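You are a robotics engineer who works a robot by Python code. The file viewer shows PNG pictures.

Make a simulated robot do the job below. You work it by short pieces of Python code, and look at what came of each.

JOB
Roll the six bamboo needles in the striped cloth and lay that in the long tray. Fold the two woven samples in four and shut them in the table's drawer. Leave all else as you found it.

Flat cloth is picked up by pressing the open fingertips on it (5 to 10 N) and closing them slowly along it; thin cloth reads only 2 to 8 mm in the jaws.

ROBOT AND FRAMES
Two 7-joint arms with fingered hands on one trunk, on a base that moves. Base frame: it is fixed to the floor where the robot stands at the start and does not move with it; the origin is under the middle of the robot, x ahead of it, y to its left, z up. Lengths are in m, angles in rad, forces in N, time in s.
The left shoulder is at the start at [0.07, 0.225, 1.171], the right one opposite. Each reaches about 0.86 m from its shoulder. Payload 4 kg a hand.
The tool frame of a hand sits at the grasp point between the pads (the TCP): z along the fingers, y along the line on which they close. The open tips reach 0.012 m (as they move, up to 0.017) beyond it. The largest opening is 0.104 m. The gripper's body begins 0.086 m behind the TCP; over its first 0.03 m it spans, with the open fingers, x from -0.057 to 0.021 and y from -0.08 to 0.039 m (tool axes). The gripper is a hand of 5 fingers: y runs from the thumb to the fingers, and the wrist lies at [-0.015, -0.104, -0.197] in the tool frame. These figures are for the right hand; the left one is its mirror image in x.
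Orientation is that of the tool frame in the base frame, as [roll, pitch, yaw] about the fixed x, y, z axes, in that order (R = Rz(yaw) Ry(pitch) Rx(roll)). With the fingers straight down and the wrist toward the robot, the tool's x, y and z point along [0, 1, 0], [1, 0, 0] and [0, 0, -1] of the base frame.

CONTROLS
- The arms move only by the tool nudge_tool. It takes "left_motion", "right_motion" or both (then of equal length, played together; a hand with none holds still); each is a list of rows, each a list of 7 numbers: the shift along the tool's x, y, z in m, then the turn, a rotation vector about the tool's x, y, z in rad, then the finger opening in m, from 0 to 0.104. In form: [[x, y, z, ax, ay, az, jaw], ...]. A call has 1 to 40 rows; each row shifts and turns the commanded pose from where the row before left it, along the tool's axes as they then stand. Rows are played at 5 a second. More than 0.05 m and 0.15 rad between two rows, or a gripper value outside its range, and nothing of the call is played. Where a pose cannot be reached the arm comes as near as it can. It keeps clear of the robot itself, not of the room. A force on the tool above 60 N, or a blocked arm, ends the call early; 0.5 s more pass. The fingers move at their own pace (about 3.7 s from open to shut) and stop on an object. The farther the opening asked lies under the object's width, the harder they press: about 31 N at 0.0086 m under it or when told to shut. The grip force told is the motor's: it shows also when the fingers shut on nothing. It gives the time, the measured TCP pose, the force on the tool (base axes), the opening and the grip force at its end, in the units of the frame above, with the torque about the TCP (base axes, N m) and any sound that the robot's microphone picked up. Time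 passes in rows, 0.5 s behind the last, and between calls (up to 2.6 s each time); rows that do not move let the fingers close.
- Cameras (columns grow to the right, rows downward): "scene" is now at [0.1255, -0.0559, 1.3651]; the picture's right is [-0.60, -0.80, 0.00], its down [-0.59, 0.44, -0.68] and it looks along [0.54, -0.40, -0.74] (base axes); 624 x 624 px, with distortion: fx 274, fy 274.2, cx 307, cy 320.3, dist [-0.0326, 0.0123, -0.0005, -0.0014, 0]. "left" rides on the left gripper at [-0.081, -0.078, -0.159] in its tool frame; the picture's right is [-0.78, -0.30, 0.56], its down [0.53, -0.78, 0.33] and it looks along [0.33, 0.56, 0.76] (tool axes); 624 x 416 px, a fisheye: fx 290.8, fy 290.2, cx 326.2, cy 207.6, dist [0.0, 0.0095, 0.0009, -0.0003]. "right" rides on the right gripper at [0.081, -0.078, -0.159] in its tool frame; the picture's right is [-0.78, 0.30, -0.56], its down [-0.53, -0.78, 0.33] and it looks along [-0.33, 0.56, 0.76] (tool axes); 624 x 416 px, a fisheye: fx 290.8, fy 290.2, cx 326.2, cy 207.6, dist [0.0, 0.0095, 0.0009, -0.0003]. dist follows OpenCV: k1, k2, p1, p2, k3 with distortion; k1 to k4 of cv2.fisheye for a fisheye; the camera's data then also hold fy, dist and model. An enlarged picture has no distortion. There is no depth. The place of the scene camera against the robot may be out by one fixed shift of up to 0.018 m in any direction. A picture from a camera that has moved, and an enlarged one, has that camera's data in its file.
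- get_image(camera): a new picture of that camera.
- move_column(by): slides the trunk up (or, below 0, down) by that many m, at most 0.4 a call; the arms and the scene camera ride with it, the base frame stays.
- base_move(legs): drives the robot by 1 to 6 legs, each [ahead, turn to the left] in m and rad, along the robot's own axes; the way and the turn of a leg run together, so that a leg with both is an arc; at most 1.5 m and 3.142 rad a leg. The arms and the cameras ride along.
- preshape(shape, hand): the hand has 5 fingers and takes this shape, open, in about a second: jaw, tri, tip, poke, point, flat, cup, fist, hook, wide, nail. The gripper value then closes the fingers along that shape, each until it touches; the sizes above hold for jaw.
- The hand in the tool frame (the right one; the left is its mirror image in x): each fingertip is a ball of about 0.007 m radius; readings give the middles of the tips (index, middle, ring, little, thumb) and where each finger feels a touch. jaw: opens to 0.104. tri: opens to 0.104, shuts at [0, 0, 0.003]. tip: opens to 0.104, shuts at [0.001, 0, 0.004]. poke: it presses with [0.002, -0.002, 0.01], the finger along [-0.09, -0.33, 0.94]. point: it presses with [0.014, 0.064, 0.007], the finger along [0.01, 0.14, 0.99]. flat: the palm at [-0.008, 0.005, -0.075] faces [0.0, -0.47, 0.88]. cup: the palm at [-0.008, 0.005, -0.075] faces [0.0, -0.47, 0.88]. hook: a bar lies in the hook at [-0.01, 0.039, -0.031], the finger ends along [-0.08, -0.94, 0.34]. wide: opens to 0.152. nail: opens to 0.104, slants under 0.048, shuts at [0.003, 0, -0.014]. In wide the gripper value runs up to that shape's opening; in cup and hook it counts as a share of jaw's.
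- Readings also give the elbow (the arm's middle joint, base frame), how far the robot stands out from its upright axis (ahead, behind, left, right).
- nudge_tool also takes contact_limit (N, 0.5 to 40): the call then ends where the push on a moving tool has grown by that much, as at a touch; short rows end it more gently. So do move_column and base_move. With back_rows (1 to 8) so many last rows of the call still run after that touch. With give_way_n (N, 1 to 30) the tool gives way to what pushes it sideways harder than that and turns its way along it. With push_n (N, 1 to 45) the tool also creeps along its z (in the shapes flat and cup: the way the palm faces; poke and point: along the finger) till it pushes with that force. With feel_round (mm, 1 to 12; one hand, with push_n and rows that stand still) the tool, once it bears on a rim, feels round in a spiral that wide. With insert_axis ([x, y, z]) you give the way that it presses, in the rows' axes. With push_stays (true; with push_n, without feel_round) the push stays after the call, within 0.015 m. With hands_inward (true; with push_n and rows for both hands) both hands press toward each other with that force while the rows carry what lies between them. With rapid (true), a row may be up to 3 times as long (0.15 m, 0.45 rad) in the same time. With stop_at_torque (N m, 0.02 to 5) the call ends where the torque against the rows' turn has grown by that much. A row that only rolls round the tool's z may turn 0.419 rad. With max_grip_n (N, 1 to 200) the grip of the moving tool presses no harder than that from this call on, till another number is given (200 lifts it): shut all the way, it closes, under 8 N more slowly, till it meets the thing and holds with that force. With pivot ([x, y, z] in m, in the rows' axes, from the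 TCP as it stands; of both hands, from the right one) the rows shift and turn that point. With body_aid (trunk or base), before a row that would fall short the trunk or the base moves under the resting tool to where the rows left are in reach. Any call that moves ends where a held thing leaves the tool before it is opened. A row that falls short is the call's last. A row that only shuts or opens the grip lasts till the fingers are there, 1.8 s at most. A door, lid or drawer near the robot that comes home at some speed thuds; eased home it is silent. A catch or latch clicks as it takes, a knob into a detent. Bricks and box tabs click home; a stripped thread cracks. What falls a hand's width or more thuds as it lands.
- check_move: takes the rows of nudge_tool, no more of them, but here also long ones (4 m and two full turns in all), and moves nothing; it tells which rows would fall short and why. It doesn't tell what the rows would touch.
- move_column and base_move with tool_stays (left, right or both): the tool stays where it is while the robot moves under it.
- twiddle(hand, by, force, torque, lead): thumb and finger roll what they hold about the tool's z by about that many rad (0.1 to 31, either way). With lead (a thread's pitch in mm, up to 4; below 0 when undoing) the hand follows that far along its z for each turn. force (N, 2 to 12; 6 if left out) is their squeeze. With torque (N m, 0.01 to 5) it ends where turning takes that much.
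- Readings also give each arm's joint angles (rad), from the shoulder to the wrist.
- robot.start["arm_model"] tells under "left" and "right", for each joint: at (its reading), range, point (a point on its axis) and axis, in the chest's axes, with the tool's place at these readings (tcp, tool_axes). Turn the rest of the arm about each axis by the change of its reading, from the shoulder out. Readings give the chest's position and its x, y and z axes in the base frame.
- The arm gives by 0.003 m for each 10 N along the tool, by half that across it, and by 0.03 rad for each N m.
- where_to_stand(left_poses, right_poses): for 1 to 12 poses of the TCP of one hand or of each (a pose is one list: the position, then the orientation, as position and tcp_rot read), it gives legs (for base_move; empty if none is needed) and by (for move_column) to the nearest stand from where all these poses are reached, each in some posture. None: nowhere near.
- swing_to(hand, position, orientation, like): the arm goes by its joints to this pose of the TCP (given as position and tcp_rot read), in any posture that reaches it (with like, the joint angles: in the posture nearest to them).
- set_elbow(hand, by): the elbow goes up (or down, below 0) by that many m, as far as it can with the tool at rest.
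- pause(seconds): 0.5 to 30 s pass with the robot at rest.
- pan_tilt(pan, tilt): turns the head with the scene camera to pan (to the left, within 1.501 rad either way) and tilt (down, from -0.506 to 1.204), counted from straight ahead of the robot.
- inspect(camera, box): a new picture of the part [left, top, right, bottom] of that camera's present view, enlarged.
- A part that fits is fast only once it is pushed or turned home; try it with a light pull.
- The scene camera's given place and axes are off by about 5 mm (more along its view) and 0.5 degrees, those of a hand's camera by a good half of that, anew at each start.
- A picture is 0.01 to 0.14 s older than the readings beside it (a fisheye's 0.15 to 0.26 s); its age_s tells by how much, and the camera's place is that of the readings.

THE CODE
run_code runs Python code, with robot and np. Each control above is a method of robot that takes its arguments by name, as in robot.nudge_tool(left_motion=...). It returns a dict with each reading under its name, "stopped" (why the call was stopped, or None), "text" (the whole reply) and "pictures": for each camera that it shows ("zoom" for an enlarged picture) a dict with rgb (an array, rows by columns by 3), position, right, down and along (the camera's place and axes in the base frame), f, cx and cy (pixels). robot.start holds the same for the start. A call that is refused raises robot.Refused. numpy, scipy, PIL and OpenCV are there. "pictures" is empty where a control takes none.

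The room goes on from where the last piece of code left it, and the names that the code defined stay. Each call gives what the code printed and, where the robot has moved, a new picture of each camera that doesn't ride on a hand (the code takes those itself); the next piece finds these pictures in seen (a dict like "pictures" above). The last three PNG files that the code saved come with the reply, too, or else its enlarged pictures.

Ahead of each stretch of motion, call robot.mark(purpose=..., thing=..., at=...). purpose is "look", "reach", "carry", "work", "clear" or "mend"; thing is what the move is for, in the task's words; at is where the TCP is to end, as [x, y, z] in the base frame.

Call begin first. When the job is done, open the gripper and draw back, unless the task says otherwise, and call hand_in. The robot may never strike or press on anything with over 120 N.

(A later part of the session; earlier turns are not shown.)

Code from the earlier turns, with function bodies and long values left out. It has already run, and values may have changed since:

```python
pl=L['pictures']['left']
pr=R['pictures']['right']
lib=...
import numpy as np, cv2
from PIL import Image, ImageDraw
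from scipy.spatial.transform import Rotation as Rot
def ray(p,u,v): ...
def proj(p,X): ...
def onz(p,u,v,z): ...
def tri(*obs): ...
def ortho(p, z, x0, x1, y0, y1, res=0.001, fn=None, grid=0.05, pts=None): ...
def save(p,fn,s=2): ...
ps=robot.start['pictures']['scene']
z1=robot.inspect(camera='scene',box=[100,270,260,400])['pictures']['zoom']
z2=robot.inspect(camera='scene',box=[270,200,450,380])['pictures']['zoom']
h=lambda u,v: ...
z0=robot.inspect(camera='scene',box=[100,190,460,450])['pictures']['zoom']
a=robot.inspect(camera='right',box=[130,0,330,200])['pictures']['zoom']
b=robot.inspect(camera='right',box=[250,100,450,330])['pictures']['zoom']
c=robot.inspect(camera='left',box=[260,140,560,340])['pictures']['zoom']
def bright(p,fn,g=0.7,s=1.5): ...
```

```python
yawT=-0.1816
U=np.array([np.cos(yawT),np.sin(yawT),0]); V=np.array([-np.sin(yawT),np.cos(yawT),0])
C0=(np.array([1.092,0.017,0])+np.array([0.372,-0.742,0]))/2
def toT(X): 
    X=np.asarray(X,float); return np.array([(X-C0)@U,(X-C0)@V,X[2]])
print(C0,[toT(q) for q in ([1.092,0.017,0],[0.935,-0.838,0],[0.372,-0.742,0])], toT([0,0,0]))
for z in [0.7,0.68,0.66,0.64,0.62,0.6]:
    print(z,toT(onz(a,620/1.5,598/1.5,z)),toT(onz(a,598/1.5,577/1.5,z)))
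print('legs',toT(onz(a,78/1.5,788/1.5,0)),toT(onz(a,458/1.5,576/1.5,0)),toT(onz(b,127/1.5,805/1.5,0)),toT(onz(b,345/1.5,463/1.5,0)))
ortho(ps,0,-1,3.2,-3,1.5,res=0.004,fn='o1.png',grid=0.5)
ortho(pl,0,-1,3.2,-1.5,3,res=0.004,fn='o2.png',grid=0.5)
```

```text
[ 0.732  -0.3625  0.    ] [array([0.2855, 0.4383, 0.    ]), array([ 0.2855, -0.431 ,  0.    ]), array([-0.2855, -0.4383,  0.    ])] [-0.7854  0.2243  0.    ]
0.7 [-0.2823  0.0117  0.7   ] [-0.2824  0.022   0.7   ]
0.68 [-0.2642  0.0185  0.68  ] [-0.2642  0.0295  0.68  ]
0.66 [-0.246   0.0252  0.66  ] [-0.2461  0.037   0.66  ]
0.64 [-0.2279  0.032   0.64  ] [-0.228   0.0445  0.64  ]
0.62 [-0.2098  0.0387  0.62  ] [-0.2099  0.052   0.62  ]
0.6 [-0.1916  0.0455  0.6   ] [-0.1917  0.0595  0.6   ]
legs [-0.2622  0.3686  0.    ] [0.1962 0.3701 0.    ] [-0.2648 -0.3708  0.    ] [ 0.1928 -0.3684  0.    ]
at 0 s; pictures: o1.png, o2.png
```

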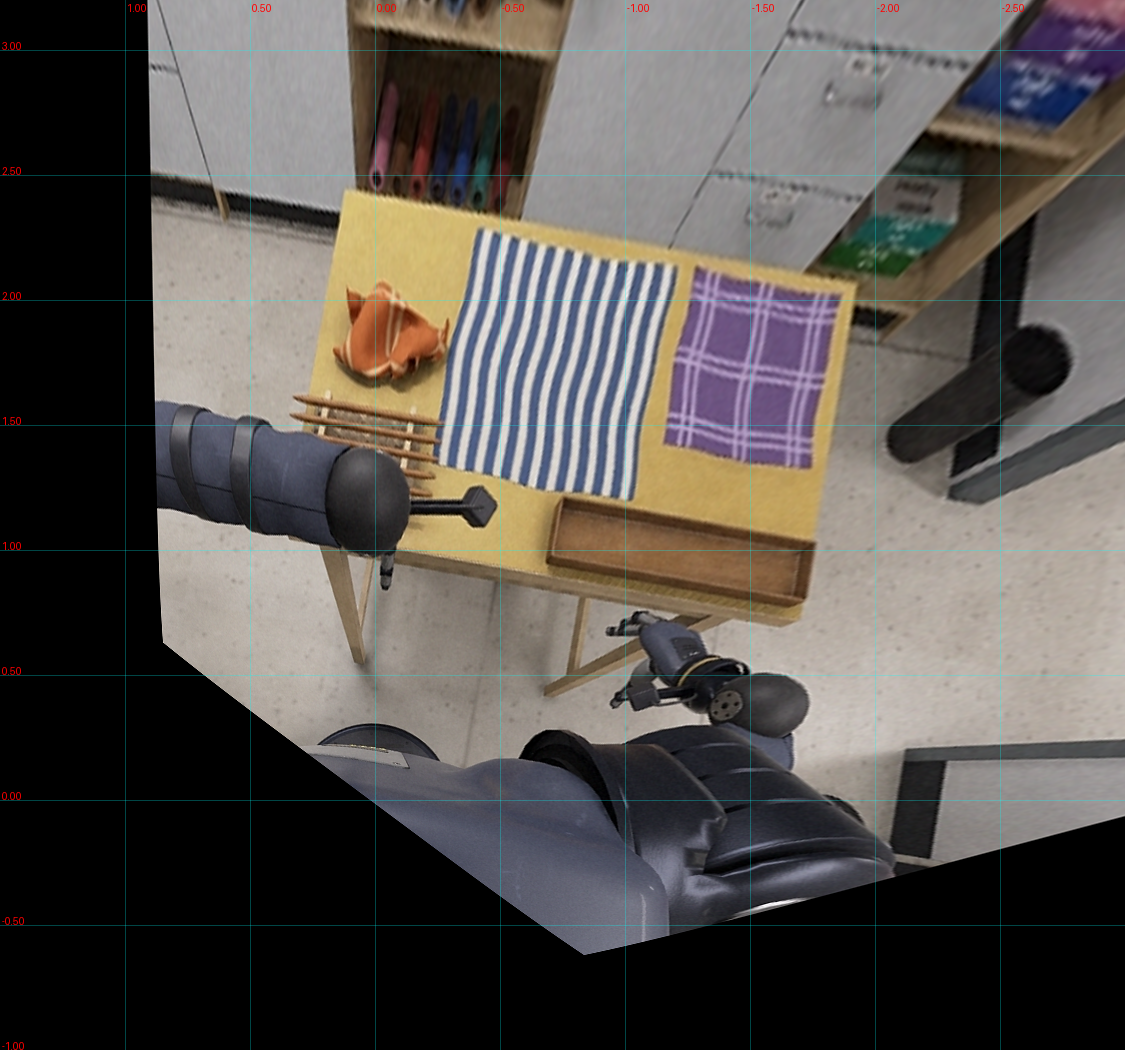

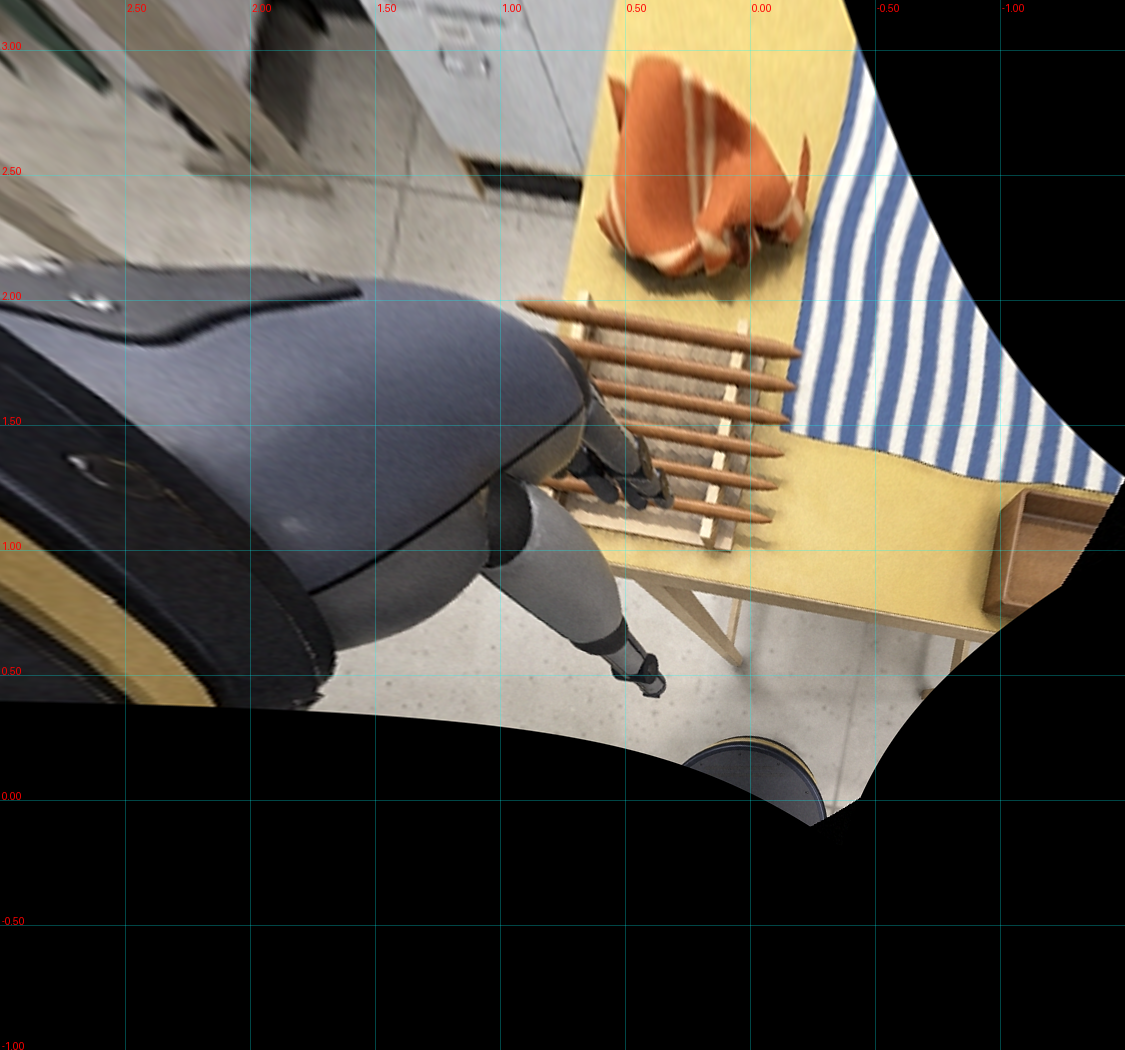

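```python
from scipy.optimize import least_squares
AM=robot.start['arm_model']
def fk(hand,q,full=False):
    m=AM[hand]; R=np.eye(3); t=np.zeros(3); pts=[]
    for i in range(7):
        a=np.array(m['axis'][i],float); a/=np.linalg.norm(a); p=np.array(m['point'][i])
        pts.append(R@p+t)
        Ri=Rot.from_rotvec(a*(q[i]-m['at'][i])).as_matrix()
        t=R@(p-Ri@p)+t; R=R@Ri
    P=R@np.array(m['tcp'])+t; A=R@np.array(m['tool_axes']).T
    return (P,A,pts) if full else (P,A)
def ik(hand,P,A,q0=None):
    m=AM[hand]; rg=np.array(m['range']); 
    if q0 is None: q0=np.array([0.0,0.5,0,1.7,0,-0.7,0])
    q0=np.clip(q0,rg[:,0]+0.03,rg[:,1]-0.03)
    def f(q):
        p,a=fk(hand,q); return np.r_[(p-P)*10,Rot.from_matrix(a@A.T).as_rotvec()*2,(q-q0)*0.01]
    s=least_squares(f,q0,bounds=(rg[:,0]+0.02,rg[:,1]-0.02)); p,a=fk(hand,s.x)
    return s.x,np.linalg.norm(p-P),np.linalg.norm(Rot.from_matrix(a@A.T).as_rotvec())
R0=np.array([[0,1,0],[1,0,0],[0,0,-1.]]).T
def ori(yaw=0,tilt=0,lean=0):
    # tilt>0: top of hand goes forward (fingers point back); lean>0: top of hand goes right
    return Rot.from_euler('z',yaw).as_matrix()@Rot.from_euler('x',lean).as_matrix()@Rot.from_euler('y',tilt).as_matrix()@R0
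for ub,zc in [(-0.58,1.27),(-0.58,1.22),(-0.55,1.25),(-0.62,1.22)]:
    print('stand',ub,zc)
    for nm,hand,u,v,z,t in [('needle1','left',-0.235,0.33,0.815,0),('place','left',-0.02,0.03,0.805,0),('hem','right',-0.13,-0.06,0.805,0),('grip','right',-0.02,-0.04,0.81,-0.7),('turn','right',-0.03,-0.04,0.83,0.95),('palm','right',0.27,-0.04,0.78,-0.49),('far','right',0.2,-0.04,0.81,0),('tray','right',-0.225,-0.29,0.81,0),('trayL','left',-0.225,-0.15,0.81,0)]:
        q,e,er=ik(hand,np.array([u-ub,v-0.07,z-zc]),ori(0,t)); print('  ',nm,q.round(2),round(e,3),round(er,3))
```

```text
stand -0.58 1.27
   needle1 [-0.51  0.32  0.01  2.25  0.15 -1.08  0.22] 0.0 0.0
   place [ 0.28 -0.35 -0.35  1.31 -0.49 -1.12  0.46] 0.0 0.0
   hem [-0.12 -0.   -0.25  1.95 -0.19 -1.21  0.25] 0.0 0.0
   grip [-0.13 -0.3   0.01  1.57 -0.2  -0.09 -0.1 ] 0.0 0.0
   turn [ 0.98 -0.15 -0.06  0.4   0.02 -1.69  0.16] 0.0 0.0
   palm [ 0.97 -0.18  0.71  0.13  0.03  0.11 -0.75] 0.064 0.021
   far [ 1.08 -0.14 -0.17  0.13 -0.11 -0.53  0.31] 0.019 0.059
   tray [-0.54  0.53  0.21  2.1   0.49 -0.95  0.12] 0.0 0.0
   trayL [ 0.22 -0.38 -1.18  1.29 -0.54 -1.49  1.2 ] 0.0 0.0
stand -0.58 1.22
   needle1 [-0.47  0.35  0.04  2.39  0.2  -1.25  0.24] 0.0 0.0
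   place [ 0.31 -0.36 -0.37  1.43 -0.47 -1.26  0.42] 0.0 0.0
   hem [-0.07  0.   -0.27  2.07 -0.18 -1.38  0.24] 0.0 0.0
   grip [-0.15 -0.29 -0.05  1.74 -0.29 -0.25 -0.  ] 0.0 0.0
   turn [ 0.93 -0.14 -0.09  0.66  0.04 -1.9   0.18] 0.0 0.0
   palm [ 1.03 -0.11 -0.59  0.13 -1.12 -0.17  1.69] 0.039 0.022
   far [ 1.17 -0.15 -0.12  0.13 -0.11 -0.65  0.27] 0.005 0.02
   tray [-0.53  0.53  0.3   2.23  0.54 -1.11  0.12] 0.0 0.0
   trayL [ 0.3  -0.38 -1.22  1.41 -0.46 -1.64  1.17] 0.0 0.0
stand -0.55 1.25
   needle1 [-0.61  0.32  0.04  2.36  0.16 -1.09  0.22] 0.0 0.0
   place [ 0.19 -0.36 -0.4   1.48 -0.51 -1.2   0.43] 0.0 0.0
   hem [-0.19  0.01 -0.27  2.08 -0.21 -1.27  0.25] 0.0 0.0
   grip [-0.24 -0.3  -0.03  1.72 -0.23 -0.14 -0.07] 0.0 0.0
   turn [ 0.78 -0.13 -0.12  0.84  0.04 -1.93  0.19] 0.0 0.0
   palm [ 0.98 -0.1  -0.78  0.13 -1.19 -0.2   1.95] 0.028 0.012
   far [ 0.95 -0.13 -0.12  0.45 -0.13 -0.78  0.25] 0.0 0.0
   tray [-0.66  0.51  0.3   2.21  0.52 -0.96  0.11] 0.0 0.0
   trayL [ 0.15 -0.38 -1.21  1.39 -0.59 -1.57  1.17] 0.0 0.0
stand -0.62 1.22
   needle1 [-0.32  0.36  0.01  2.29  0.21 -1.3   0.24] 0.0 0.0
   place [ 0.44 -0.36 -0.33  1.27 -0.44 -1.21  0.44] 0.0 0.0
   hem [ 0.05 -0.01 -0.25  1.95 -0.15 -1.37  0.24] 0.0 0.0
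   grip [-0.02 -0.29 -0.02  1.62 -0.3  -0.26  0.01] 0.0 0.0
   turn [ 1.21 -0.15 -0.03  0.13  0.02 -1.61  0.16] 0.007 0.037
   palm [ 1.04 -0.11 -0.48  0.13 -1.19 -0.15  1.67] 0.074 0.04
   far [ 1.17 -0.13 -0.19  0.13 -0.06 -0.56  0.29] 0.031 0.103
   tray [-0.38  0.56  0.23  2.15  0.53 -1.15  0.14] 0.0 0.0
   trayL [ 0.41 -0.38 -1.19  1.33 -0.36 -1.6   1.18] 0.0 0.0
at 0 s; pictures: none, as the robot has not moved
```

```python
def sim_legs(x,y,th,legs):
    for d,a in legs:
        if abs(a)<1e-6: x+=d*np.cos(th); y+=d*np.sin(th)
        else:
            r=d/a; x+=r*(np.sin(th+a)-np.sin(th)); y+=-r*(np.cos(th+a)-np.cos(th)); th+=a
    return np.array([x,y,th])
def W(u,v,z=0): return C0+u*U+v*V+np.array([0,0,z])
tg=W(-0.56,0.05)
def legs_of(p): return [[0.05,p[0]],[p[1],0],[0.05,yawT-p[0]]]
s=least_squares(lambda p:sim_legs(0,0,0,legs_of(p))[:2]-tg[:2],[-0.9,0.2]); legs=[[float(a),float(b)] for a,b in legs_of(s.x)]
print(tg,legs)
S=dict(robot.start)
def upd(r,show=True):
    global S
    S.update({k:v for k,v in r.items() if k!='pictures'})
    if r.get('stopped'): print('STOPPED:',r['stopped'])
    return r
robot.mark(purpose='reach',thing='bamboo needles',at=[float(x) for x in W(-0.12,0.0,0.96)])
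r=upd(robot.move_column(by=0.08))
r=upd(robot.base_move(legs=legs)); print(r['text'])
r=upd(robot.pan_tilt(pan=0.1,tilt=0.95)); print(r['text'])
```

```text
[ 0.1902 -0.2122  0.    ] [[0.05, -0.9871237698018414], [0.1948631200146357, 0.0], [0.05, 0.8055237698018414]]
clock: 7.9
left_position: [0.5989, -0.3553, 0.9623]
left_tcp_rot: [-3.142, 0.0, 1.349]
left_ft_force: [-0.1, 0.6, 0.6]
left_ft_torque: [-0.42, 0.08, -0.01]
left_width: 0.1036
left_finger_force: 0.0
left_shape: jaw
left_fingertips: [[-0.0065, 0.0582, 0.003], [0.0115, 0.0592, 0.0037], [0.0276, 0.06, 0.0001], [0.0434, 0.0576, -0.019], [0.0001, -0.0591, 0.0022]]
left_joint angles: [1.309, 0.202, -1.634, 1.997, 0.656, -1.71, 1.756]
left_elbow: [0.619, -0.03, 1.164]
right_position: [0.3608, -0.6875, 0.8892]
right_tcp_rot: [-3.14, -0.002, 1.349]
right_ft_force: [-0.1, 0.2, -1.1]
right_ft_torque: [-0.21, -0.15, 0.16]
right_width: 0.1036
right_finger_force: 0.1
right_shape: jaw
right_fingertips: [[0.0058, 0.0581, 0.0028], [-0.012, 0.0586, 0.0038], [-0.028, 0.0587, 0.0004], [-0.0435, 0.057, -0.0193], [-0.0004, -0.0581, 0.0023]]
right_joint angles: [-0.85, 0.511, 0.735, 2.328, 0.913, -1.079, -0.099]
right_elbow: [-0.033, -0.57, 1.054]
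trunk travel left (down, up): [-0.745, 0.195]
robot x, y, heading: [0.1856, -0.2075, -0.22]
stands out: [0.51, 0.27, 0.33, 0.49]
chest position: [0.1824, -0.2112, 1.2504]
chest axes: [[0.9755, -0.2198, 0.0002], [0.2198, 0.9755, 0.0003], [-0.0002, -0.0002, 1.0]]
head pan, tilt: [-0.637, 0.829]
clock: 9.4
left_position: [0.599, -0.3556, 0.9622]
left_tcp_rot: [-3.142, 0.0, 1.349]
left_ft_force: [0.3, 0.5, 1.1]
left_ft_torque: [-0.41, 0.17, -0.04]
left_width: 0.1036
left_finger_force: 0.0
left_shape: jaw
left_fingertips: [[-0.0065, 0.0582, 0.003], [0.0115, 0.0592, 0.0037], [0.0276, 0.06, 0.0001], [0.0434, 0.0576, -0.019], [0.0001, -0.0591, 0.0022]]
left_joint angles: [1.309, 0.202, -1.634, 1.997, 0.656, -1.71, 1.756]
left_elbow: [0.619, -0.031, 1.164]
right_position: [0.3608, -0.6875, 0.8893]
right_tcp_rot: [-3.142, -0.002, 1.347]
right_ft_force: [-0.1, 0.0, -1.0]
right_ft_torque: [-0.19, -0.13, 0.14]
right_width: 0.1036
right_finger_force: 0.0
right_shape: jaw
right_fingertips: [[0.0058, 0.0581, 0.0028], [-0.012, 0.0586, 0.0038], [-0.028, 0.0587, 0.0004], [-0.0435, 0.057, -0.0193], [-0.0004, -0.0581, 0.0023]]
right_joint angles: [-0.85, 0.511, 0.735, 2.328, 0.913, -1.079, -0.099]
right_elbow: [-0.033, -0.57, 1.054]
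trunk travel left (down, up): [-0.745, 0.195]
robot x, y, heading: [0.1856, -0.2075, -0.22]
stands out: [0.51, 0.27, 0.33, 0.49]
chest position: [0.1827, -0.2112, 1.2504]
chest axes: [[0.9754, -0.2205, -0.0001], [0.2205, 0.9754, 0.0002], [0.0, -0.0002, 1.0]]
head pan, tilt: [0.099, 0.949]
at 9 s; pictures: scene
```

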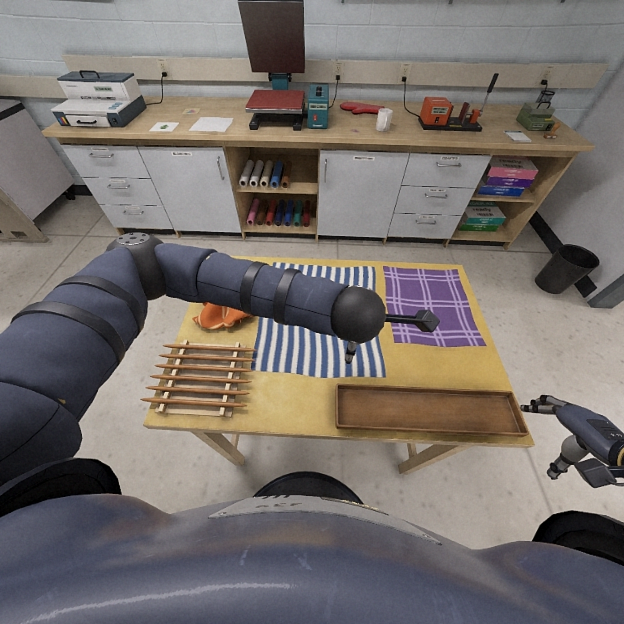

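```python
ps2=seen['scene']
zr=robot.inspect(camera='scene',box=[135,315,275,445])['pictures']['zoom']
pl2=robot.get_image(camera='left')['pictures']['left']
pr2=robot.get_image(camera='right')['pictures']['right']
save(zr,'a.png',2); save(pl2,'l.png'); save(pr2,'r.png')
```

```text
at 9 s; pictures: a.png, l.png, r.png
```

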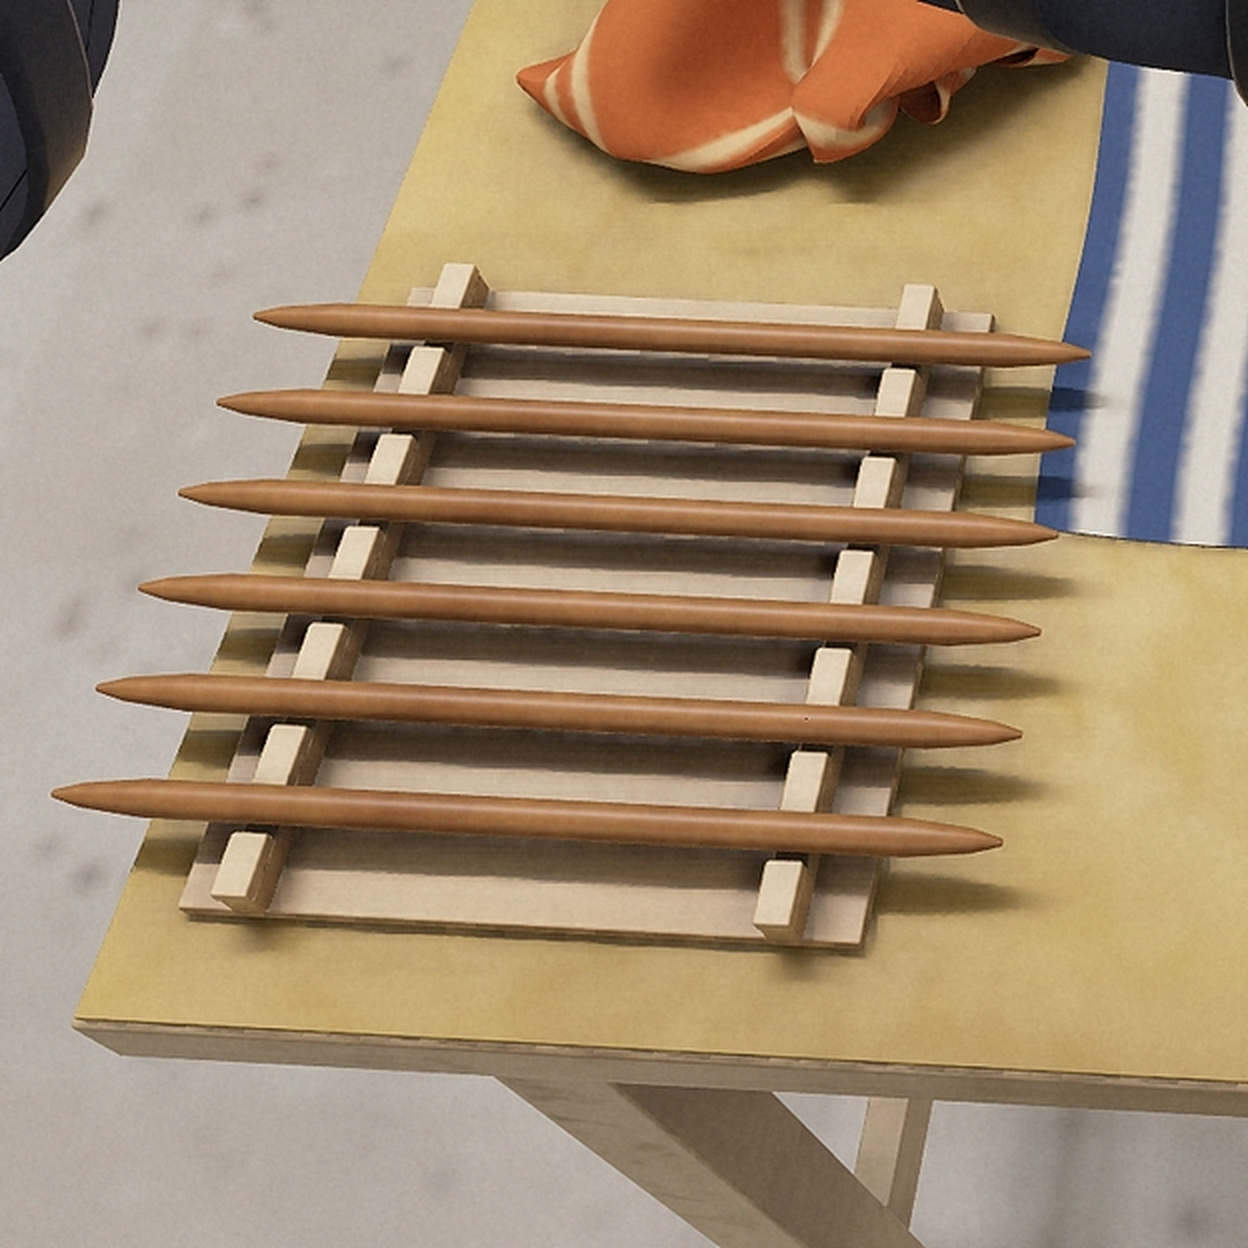

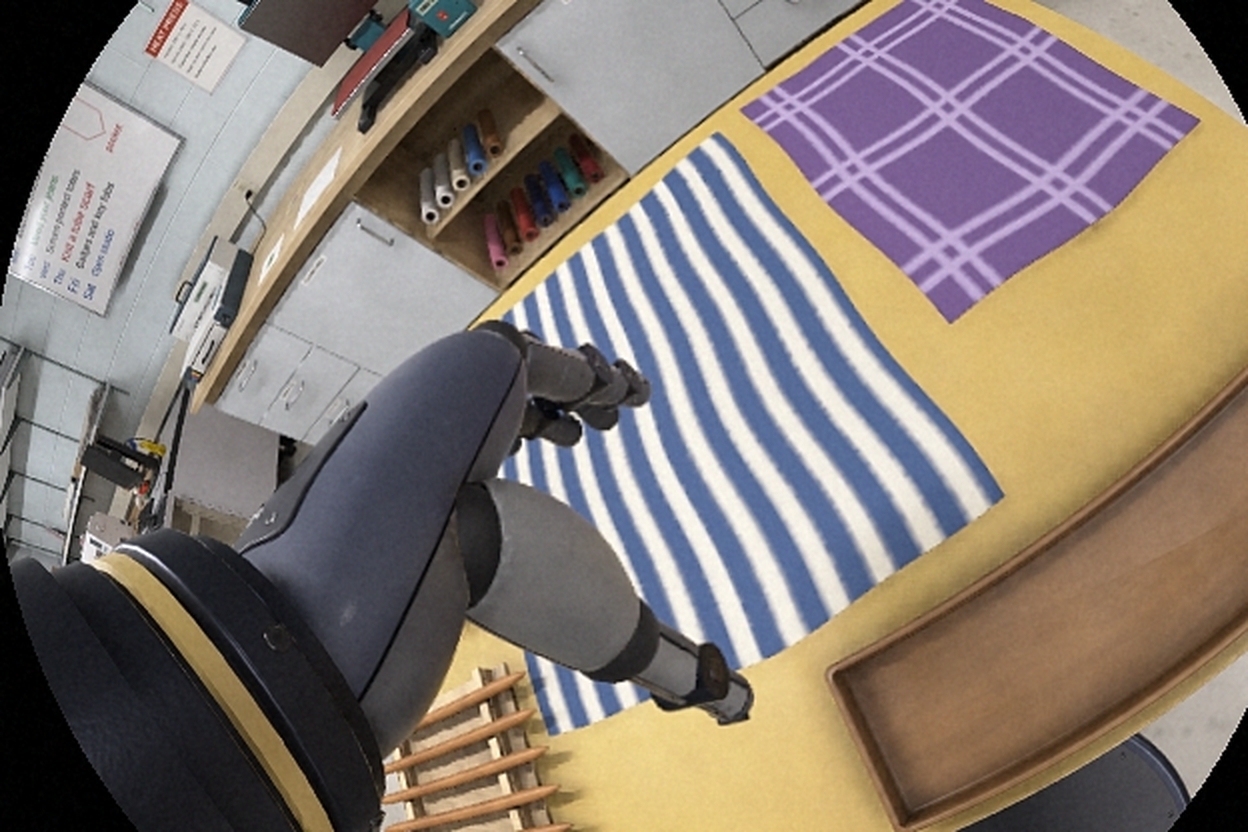

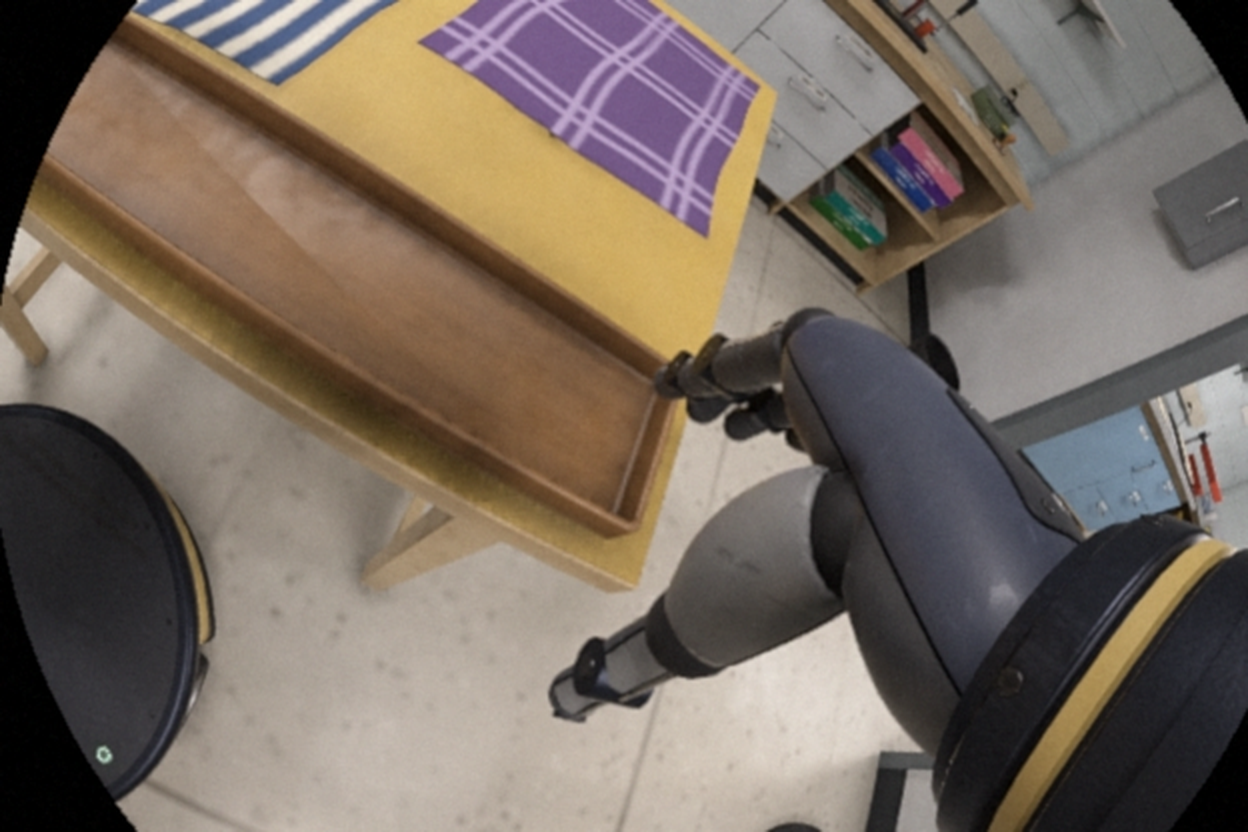

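```python
def corr(p,c):
    A=np.array([p['right'],p['down'],p['along']],float).T
    q=dict(p); q['position']=np.array(p['position'])+A@c[:3]; B=A@Rot.from_rotvec(c[3:]).as_matrix()
    q['right'],q['down'],q['along']=B.T; return q
OBS=[]
def ob(name,cam,p,u,v,s=1): OBS.append((name,cam,{k:x for k,x in p.items() if k!='rgb'},(u+.5)/s-.5,(v+.5)/s-.5))
for i,q in enumerate([(441,261),(451,288),(462,317),(473,347),(484,380)]): ob('R%d'%i,'scene',z1,*q)
for i,q in enumerate([(727,144),(741,170),(753,201),(767,234),(783,273),(802,318)]): ob('R%d'%i,'left',pl,*q,2)
for i,q in enumerate([(1091,354),(1075,443),(1058,535),(1041,632),(1022,734),(1003,843)]): ob('R%d'%i,'scene',zr,*q,2)
for i,q in enumerate([(525,673),(535,712),(547,749),(559,788),(572,827)]): ob('R%d'%i,'left',pl2,*q,2)
Ltips=[(253,316),(216,402),(178,493),(138,589),(96,688),(51,794)]
for i in (0,1): ob('L%d'%i,'scene',zr,*Ltips[i],2)
ob('L0','scene',z1,48,388); ob('L1','scene',z1,48,423); ob('L0','left',pl,457,321,2)
ob('sNR','scene',z2,195,352); ob('sNR','right',pr,814,169,2); ob('sNR','left',pl2,1004,495,2); ob('sNR','right',pr2,277,85,2)
ob('sNL','scene',z1,449,328); ob('sNL','left',pl,750,212,2); ob('sNL','left',pl2,549,736,2)
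ob('sFR','left',pl2,718,132,2); ob('sFR','scene',z2,30,135)
ob('pNL','scene',z2,175,274); ob('pNL','right',pr,861,168,2); ob('pNL','left',pl2,951,323,2); ob('pNL','right',pr2,419,43,2)
ob('pNR','scene',z2,386,206); ob('pNR','right',pr,1013,373,2); ob('pNR','left',pl2,1201,121,2); ob('pNR','right',pr2,708,238,2)
ob('pFL','scene',z2,52,125); ob('pFL','right',pr,896,97,2); ob('pFL','left',pl2,741,111,2)
ob('pFR','scene',z2,240,80); ob('pFR','right',pr2,758,85,2)
ob('tNR','scene',z2,583,346); ob('tNR','right',pr2,638,584,2)
ob('tFR','scene',z2,245,69); ob('tFR','right',pr2,776,93,2)
ob('tFL','scene',z1,77,77); ob('tFL','left',pl,500,96,2)
ob('trFL','scene',z2,82,404); ob('trFL','left',pl,1092,64,2); ob('trFL','right',pr,670,36,2); ob('trFL','left',pl2,829,670,2)
ob('trNR','scene',z2,559,322); ob('trNR','right',pr2,636,526,2)
ob('rackNR','scene',zr,861,942,2); ob('rackNR','left',pl,761,398,2)
def BA():
    names=sorted({o[0] for o in OBS}); cams=['scene','left','right']
    X0=np.array([tri(*[(o[2],o[3],o[4]) for o in OBS if o[0]==n])[0] for n in names])
    pri={'scene':np.array([.01,.01,.012,.009,.009,.009]),'left':np.array([.003]*3+[.005]*3),'right':np.array([.003]*3+[.005]*3)}
    def f(x):
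        cs={c:x[6*i:6*i+6] for i,c in enumerate(cams)}; X=x[18:].reshape(-1,3); r=[]
        for n,c,p,u,v in OBS:
            r+=list((proj(corr(p,cs[c]),X[names.index(n)])-[u,v])/(1.0 if p.get('model') is None else 0.7))
        for c in cams: r+=list(cs[c]/pri[c])
        return np.array(r)
    s=least_squares(f,np.r_[np.zeros(18),X0.ravel()],loss='soft_l1',f_scale=2)
    CAL={c:s.x[6*i:6*i+6] for i,c in enumerate(cams)}; X=dict(zip(names,s.x[18:].reshape(-1,3)))
    r=f(s.x)[:2*len(OBS)].reshape(-1,2)
    print('rms',np.sqrt((r**2).mean()),[(o[0],o[1],x.round(1)) for o,x in zip(OBS,r) if np.abs(x).max()>2.5])
    return CAL,X
CAL,PT=BA(); print(CAL)
for n in PT: print(n,PT[n],toT(PT[n]))
```

```text
rms 0.8195871627261746 [('sNR', 'scene', array([ 0.2, -3. ])), ('sNR', 'right', array([-5.3,  3.7]))]
{'scene': array([-0.0056,  0.004 , -0.008 ,  0.0084,  0.0116,  0.0056]), 'left': array([-0.0033, -0.0079,  0.0064,  0.0081, -0.001 ,  0.003 ]), 'right': array([ 0.0045, -0.0027,  0.0068,  0.0015, -0.002 ,  0.0078])}
L0 [0.7243 0.097  0.819 ] [-0.0906  0.4505  0.819 ]
L1 [0.6957 0.1028 0.8188] [-0.1197  0.4511  0.8188]
R0 [ 0.6804 -0.1486  0.8159] [-0.0894  0.2011  0.8159]
R1 [ 0.6506 -0.1435  0.817 ] [-0.1196  0.2007  0.817 ]
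R2 [ 0.6225 -0.138   0.8162] [-0.1482  0.201   0.8162]
R3 [ 0.5936 -0.1329  0.8168] [-0.1776  0.2009  0.8168]
R4 [ 0.5652 -0.1272  0.8162] [-0.2065  0.2013  0.8162]
R5 [ 0.5374 -0.1218  0.8132] [-0.2349  0.2016  0.8132]
pFL [ 0.9647 -0.5804  0.7993] [ 0.2682 -0.1723  0.7993]
pFR [ 0.9055 -0.8195  0.8051] [ 0.2531 -0.4181  0.8051]
pNL [ 0.6647 -0.5202  0.7997] [-0.0378 -0.1672  0.7997]
pNR [ 0.62   -0.7699  0.7985] [-0.0366 -0.4209  0.7985]
rackNR [ 0.5206 -0.0829  0.8008] [-0.2584  0.2368  0.8008]
sFR [ 0.9626 -0.5476  0.7997] [ 0.2602 -0.1405  0.7997]
sNL [ 0.6353 -0.1305  0.7987] [-0.137   0.2107  0.7987]
sNR [ 0.5686 -0.4646  0.8028] [-0.1423 -0.1299  0.8028]
tFL [1.0846 0.0102 0.8039] [0.2795 0.4302 0.8039]
tFR [ 0.9308 -0.8515  0.7998] [ 0.2839 -0.4451  0.7998]
tNR [ 0.3651 -0.7448  0.8012] [-0.2918 -0.4423  0.8012]
trFL [ 0.559  -0.3367  0.8208] [-0.1748 -0.0058  0.8208]
trNR [ 0.386  -0.7258  0.8248] [-0.2747 -0.4198  0.8248]
at 9 s; pictures: none, as the robot has not moved
```

```python
from scipy.spatial.transform import Slerp
def pose(hand): return np.array(S[hand+'_position'],float),Rot.from_euler('xyz',S[hand+'_tcp_rot']).as_matrix()
def O(yaw=0,tilt=0,lean=0): return ori(yawT+yaw,tilt,lean)
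JAW={'left':0.104,'right':0.104}
def dense(hand,wps,rnd=0.03,start=None):
    # wps: list of (P,R or None,jaw or None); returns dense arrays with rounded corners
    P0,Rr=start if start else pose(hand); Ps=[P0]; Rs=[Rr]; Js=[JAW[hand]]
    for w in wps:
        Ps.append(np.array(w[0],float)); Rs.append(Rs[-1] if len(w)<2 or w[1] is None else w[1]); Js.append(Js[-1] if len(w)<3 or w[2] is None else w[2])
    Ps=np.array(Ps); n=len(Ps); K=60
    t=np.linspace(0,n-1,(n-1)*K+1)
    P=np.stack([np.interp(t,np.arange(n),Ps[:,i]) for i in range(3)],1)
    for i in range(1,n-1):
        la=np.linalg.norm(Ps[i]-Ps[i-1]); lb=np.linalg.norm(Ps[i+1]-Ps[i])
        if min(la,lb)<1e-4 or rnd<=0: continue
        ka=int(K*min(0.5,rnd/la)); kb=int(K*min(0.5,rnd/lb))
        if ka<1 or kb<1: continue
        a=P[i*K-ka].copy(); b=P[i*K+kb].copy(); s=np.r_[np.linspace(0,.5,ka+1),np.linspace(.5,1,kb+1)[1:]][:,None]
        P[i*K-ka:i*K+kb+1]=(1-s)**2*a+2*s*(1-s)*Ps[i]+s**2*b
    Rd=Slerp(np.arange(n),Rot.from_matrix(np.array(Rs)))(t)
    return t,P,Rd,np.interp(t,np.arange(n),Js)
def plan(wl=None,wr=None,v=0.035,w=0.11,rnd=0.03,n=None,ease=True,start={}):
    D={h:dense(h,x,rnd,start.get(h)) for h,x in (('left',wl),('right',wr)) if x}
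    if len(D)==2 and len(wl)!=len(wr): raise ValueError('same count of waypoints')
    c=0
    for h,(t,P,Rd,J) in D.items():
        ch=np.maximum(np.linalg.norm(np.diff(P,axis=0),axis=1)/v,(Rd[:-1].inv()*Rd[1:]).magnitude()/w)
        ch=np.maximum(ch,np.abs(np.diff(J))/0.02); c=np.maximum(c,ch)
    cum=np.r_[0,np.cumsum(c+1e-7)]; T=cum[-1]
    if n is None: n=int(np.ceil(T))+(2 if ease and T>1.5 else 0)
    n=max(n,1); wt=np.ones(n)
    if ease and n>=4: wt[0]=wt[-1]=0.35; wt[1]=wt[-2]=0.75
    ss=np.r_[0,np.cumsum(wt)]/wt.sum()*T; out={}
    for h,(t,P,Rd,J) in D.items():
        tt=np.clip(np.interp(ss,cum,t),0,t[-1]); Pp=np.stack([np.interp(tt,t,P[:,i]) for i in range(3)],1); Rp=Slerp(t,Rd)(tt); Jp=np.interp(tt,t,J); rows=[]
        for i in range(n):
            rows.append([float(x) for x in np.r_[Rp[i].inv().apply(Pp[i+1]-Pp[i]),(Rp[i].inv()*Rp[i+1]).as_rotvec(),np.clip(Jp[i+1],0,0.152)]])
        out[h+'_motion']=rows
    return out
def tilts(hand):
    P,R=pose(hand); return Rot.from_matrix(Rot.from_euler('z',-yawT).as_matrix()@R@R0.T).as_euler('yxz')[[2,0,1]]
def brief(hands=('left','right')):
    for h in hands:
        print(h,'T',toT(S[h+'_position']),'yaw,tilt,lean',tilts(h).round(3),'w',S[h+'_width'],'grip',S[h+'_finger_force'],'F',S[h+'_ft_force'])
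def extra(r):
    keys=set(robot.start.keys())
    for l in r['text'].split('\n'):
        if l.split(':')[0] not in keys: print('  |',l)
def run(m,quiet=False,**kw):
    r=upd(robot.nudge_tool(**m,**kw))
    for h in ('left','right'):
        if h+'_motion' in m: JAW[h]=m[h+'_motion'][-1][6]
    if not quiet: extra(r); brief([h for h in ('left','right') if h+'_motion' in m])
    return r
def go(wl=None,wr=None,v=0.035,w=0.11,rnd=0.03,n=None,ease=True,hold=0,quiet=False,**kw):
    m=plan(wl,wr,v,w,rnd,n,ease)
    for k in m: m[k]+= [[0,0,0,0,0,0,m[k][-1][6]]]*hold
    return run(m,quiet,**kw)
def chk(wl=None,wr=None,**kw):
    r=robot.check_move(**plan(wl,wr,**kw)); print(r['text'] if 'text' in r else r)
def mark(p,t,at): robot.mark(purpose=p,thing=t,at=[float(x) for x in at])
def cam(c): return corr(robot.get_image(camera=c)['pictures'][c],CAL[c])
def zoom(c,box): return corr(robot.inspect(camera=c,box=[int(x) for x in box])['pictures']['zoom'],CAL[c])
def orthoT(p,z,u0,u1,v0,v1,res=0.0005,fn=None,grid=0.05,pts=None):
    q=dict(p); M=np.array([U,V,[0,0,1]]); q['position']=toT(p['position'])
    for k in ('right','down','along'): q[k]=M@np.array(p[k])
    return ortho(q,z,u0,u1,v0,v1,res,fn,grid,pts)
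NU=[-0.2352,-0.2062,-0.1772,-0.1481,-0.1190,-0.0900]; NV=0.322
wl=[(W(NU[0],NV,0.87),O(),0.017)]
chk(wl)
mark('reach','bamboo needle',wl[-1][0])
go(wl,v=0.03,hold=3)
print(S['left_joint angles'],S['left_fingertips'])
pl3=cam('left'); save(pl3,'l.png')
zl3=zoom('left',[250,150,450,350]); save(zl3,'a.png',1.6)
```

```text
every row is in reach
left fingertips at the last pose, as now bent (base frame): [[0.615, -0.019, 0.867], [0.619, -0.003, 0.866], [0.623, 0.014, 0.87], [0.622, 0.029, 0.889], [0.501, 0.008, 0.868]]
  | left_mean force: [-0.18, -0.53, 0.1]
  | right_mean force: [-0.2, -0.49, -0.79]
  | left joints allow a turn about the tool's z of: [0.524, -1.396]
left T [-0.2353  0.3222  0.8703] yaw,tilt,lean [-0.007  0.004 -0.002] w 0.0161 grip 0.1 F [-0.1, -0.8, 0.1]
[1.114, 1.452, -2.025, 2.484, 0.024, -1.038, 1.639] [[-0.0063, 0.0168, 0.0039], [0.0105, 0.0159, 0.0037], [0.0265, 0.0161, 0.0002], [0.0439, 0.0174, -0.0119], [0.0, -0.016, 0.0031]]
at 13 s; pictures: scene, l.png, a.png
```

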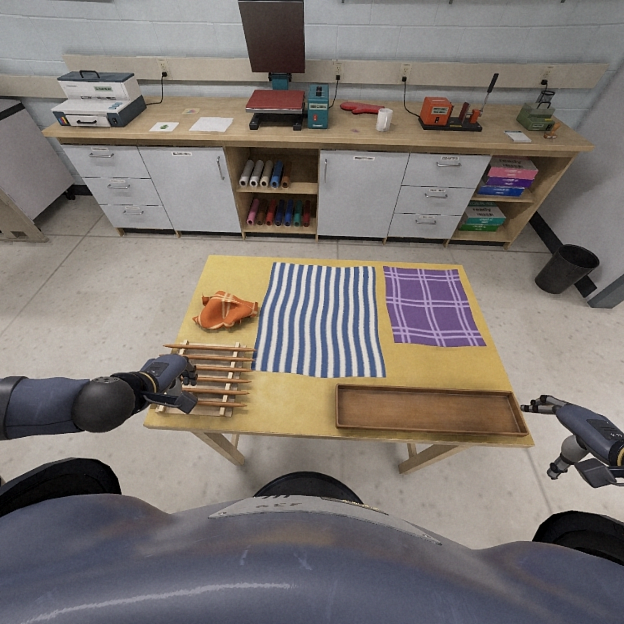

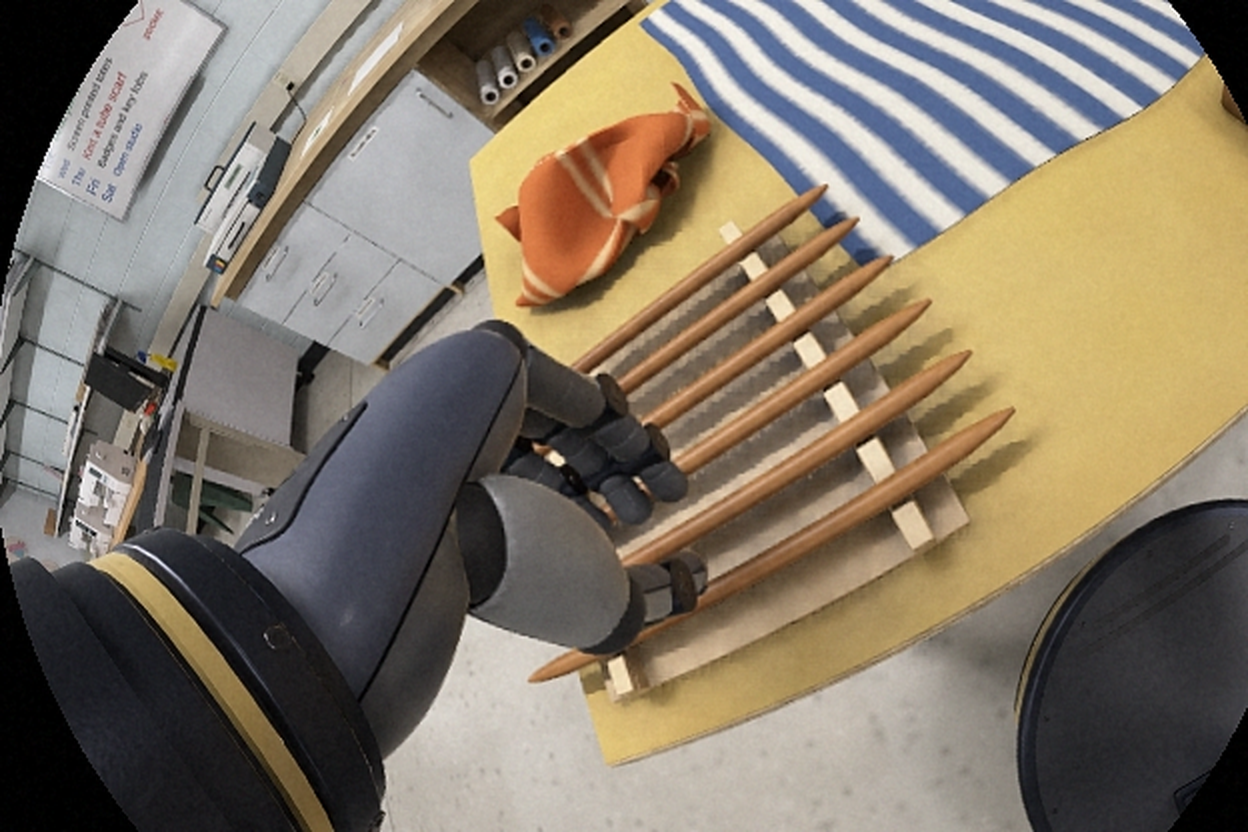

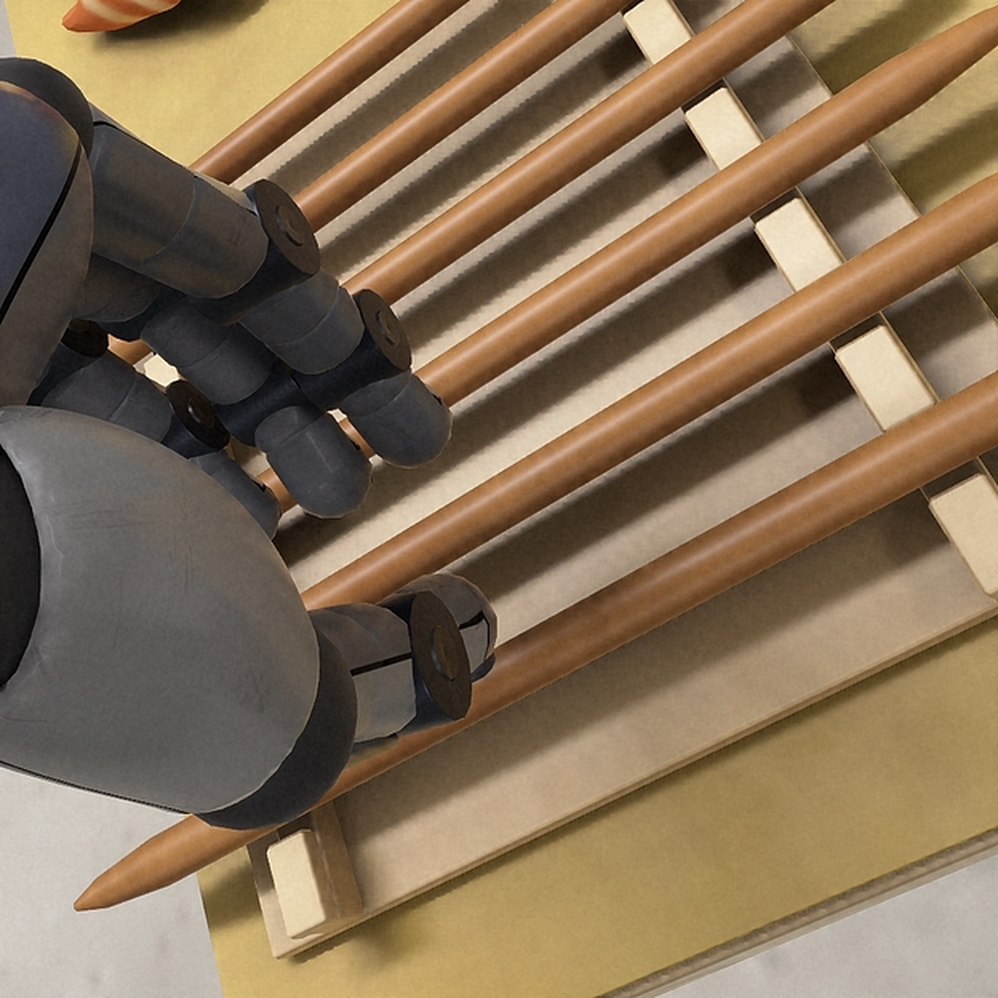

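```python
def cam(c):
    p=robot.get_image(camera=c)['pictures'][c]; q=corr(p,CAL[c]); q['raw']=p; return q
def zoom(c,box):
    p=robot.inspect(camera=c,box=[int(x) for x in box])['pictures']['zoom']; q=corr(p,CAL[c]); q['raw']=p; return q
pl3=cam('left'); zl3=zoom('left',[250,150,450,350])
def tipsW(h):
    P,R=pose(h); return P+np.array(S[h+'_fingertips'])@R.T
print('raw',(proj(zl3['raw'],tipsW('left'))*1.6).round()); print('cal',(proj(zl3,tipsW('left'))*1.6).round())
for i,q in enumerate([(826,186),(858,220),(892,258),(930,301),(970,353),(1014,410)]):
    print(proj(pl3,PT['R%d'%i])*2+.5,q); ob('R%d'%i,'left',pl3['raw'],*q,2)
ob('L5','left',zl3['raw'],76,908,1.6); ob('L5','scene',zr,51,794,2)
ob('rackNR','left',pl3['raw'],970,521,2); ob('tFL','left',pl3['raw'],470,161,2)
ob('tNL','left',pl3['raw'],607,764,2); ob('tNL','scene',zr,75,1018,2)
CAL,PT=BA(); print(CAL)
for n in PT: print(n,toT(PT[n]))
print('cal',(proj(corr(zl3['raw'],CAL['left']),tipsW('left'))*1.6).round())
zc=zoom('scene',[240,245,500,450]); zc0=zc
orthoT(zc,0.80,-0.3,0.3,-0.46,0.3,res=0.0007,fn='o1.png')
```

```text
raw [[398. 404.]
 [319. 459.]
 [232. 500.]
 [104. 529.]
 [430. 611.]]
cal [[422. 470.]
 [339. 526.]
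 [250. 568.]
 [118. 599.]
 [458. 690.]]
[822.702  188.1543] (826, 186)
[854.2125 219.8896] (858, 220)
[887.4943 258.2899] (892, 258)
[924.9043 301.5039] (930, 301)
[964.2914 353.0514] (970, 353)
[1005.0739  412.0466] (1014, 410)
rms 0.8676190875057073 [('sNR', 'scene', array([ 0.1, -3.1])), ('sNR', 'right', array([-5.6,  3.6]))]
{'scene': array([-0.0112,  0.0064, -0.0053,  0.0068,  0.0179,  0.0027]), 'left': array([-0.004 , -0.0061,  0.01  ,  0.0046,  0.0058,  0.0033]), 'right': array([ 0.002 , -0.0019,  0.0077,  0.0002, -0.0027,  0.006 ])}
L0 [-0.0925  0.4503  0.814 ]
L1 [-0.1215  0.4509  0.8139]
L5 [-0.2361  0.4544  0.809 ]
R0 [-0.0911  0.2016  0.8121]
R1 [-0.1212  0.2015  0.8129]
R2 [-0.1499  0.2017  0.8125]
R3 [-0.1793  0.2015  0.8134]
R4 [-0.2083  0.202   0.813 ]
R5 [-0.2382  0.2014  0.8141]
pFL [ 0.2627 -0.1704  0.7966]
pFR [ 0.2488 -0.4159  0.8028]
pNL [-0.0394 -0.1658  0.7966]
pNR [-0.0382 -0.4194  0.796 ]
rackNR [-0.2611  0.2366  0.8004]
sFR [ 0.2553 -0.1389  0.7965]
sNL [-0.1382  0.2117  0.7943]
sNR [-0.1436 -0.1285  0.7996]
tFL [0.2779 0.4295 0.7964]
tFR [ 0.2791 -0.4427  0.7976]
tNL [-0.2872  0.4362  0.7903]
tNR [-0.2934 -0.4405  0.8   ]
trFL [-0.1759 -0.0044  0.8174]
trNR [-0.2761 -0.4182  0.8231]
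cal [[419. 456.]
 [335. 514.]
 [244. 557.]
 [109. 589.]
 [457. 680.]]
at 13 s; pictures: o1.png
```

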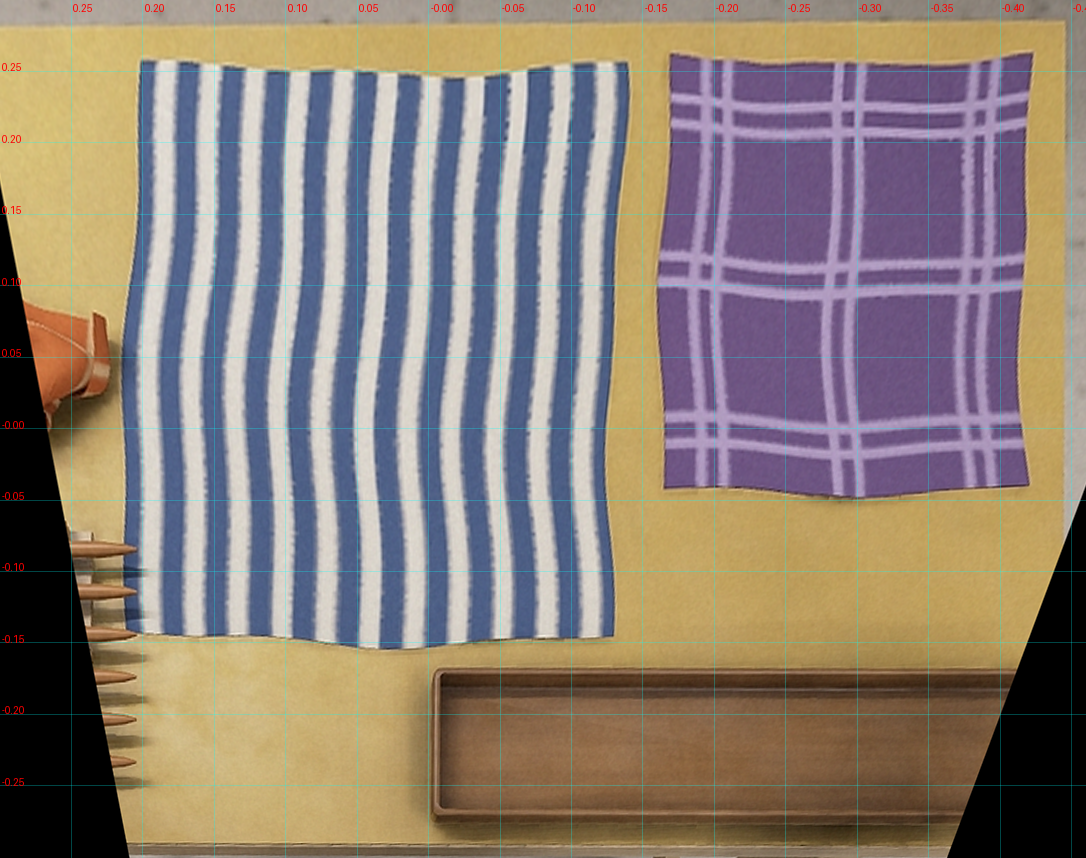

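```python
zrr=zoom('right',[250,160,450,380])
print((proj(zrr['raw'],tipsW('right'))*1.6).round(), zrr['rgb'].shape, zrr['f'])
save(zrr,'a.png',1.6)
zt=zoom('left',[290,215,370,305]); 
I=Image.fromarray(zt['rgb']).resize((zt['rgb'].shape[1]*2,zt['rgb'].shape[0]*2),Image.LANCZOS); d=ImageDraw.Draw(I)
for X in tipsW('left'):
    c=proj(zt['raw'],X)*2+.5; rr=2*zt['f']*0.007/((X-zt['raw']['position'])@zt['raw']['along']); d.ellipse([c[0]-rr,c[1]-rr,c[0]+rr,c[1]+rr],outline='red'); print(c,rr)
I.save('b.png')
```

```text
[[421. 133.]
 [484. 181.]
 [551. 216.]
 [670. 232.]
 [236. 750.]] (624, 624, 3) 691.8
[655.6104 298.9348] 132.67271217959808
[415.2703 467.153 ] 129.4815396666871
[154.0902 591.5822] 127.74906231757434
[-232.5572  679.4067] 129.39275562417677
[753.4244 925.7212] 144.63524728315815
at 13 s; pictures: a.png, b.png
```

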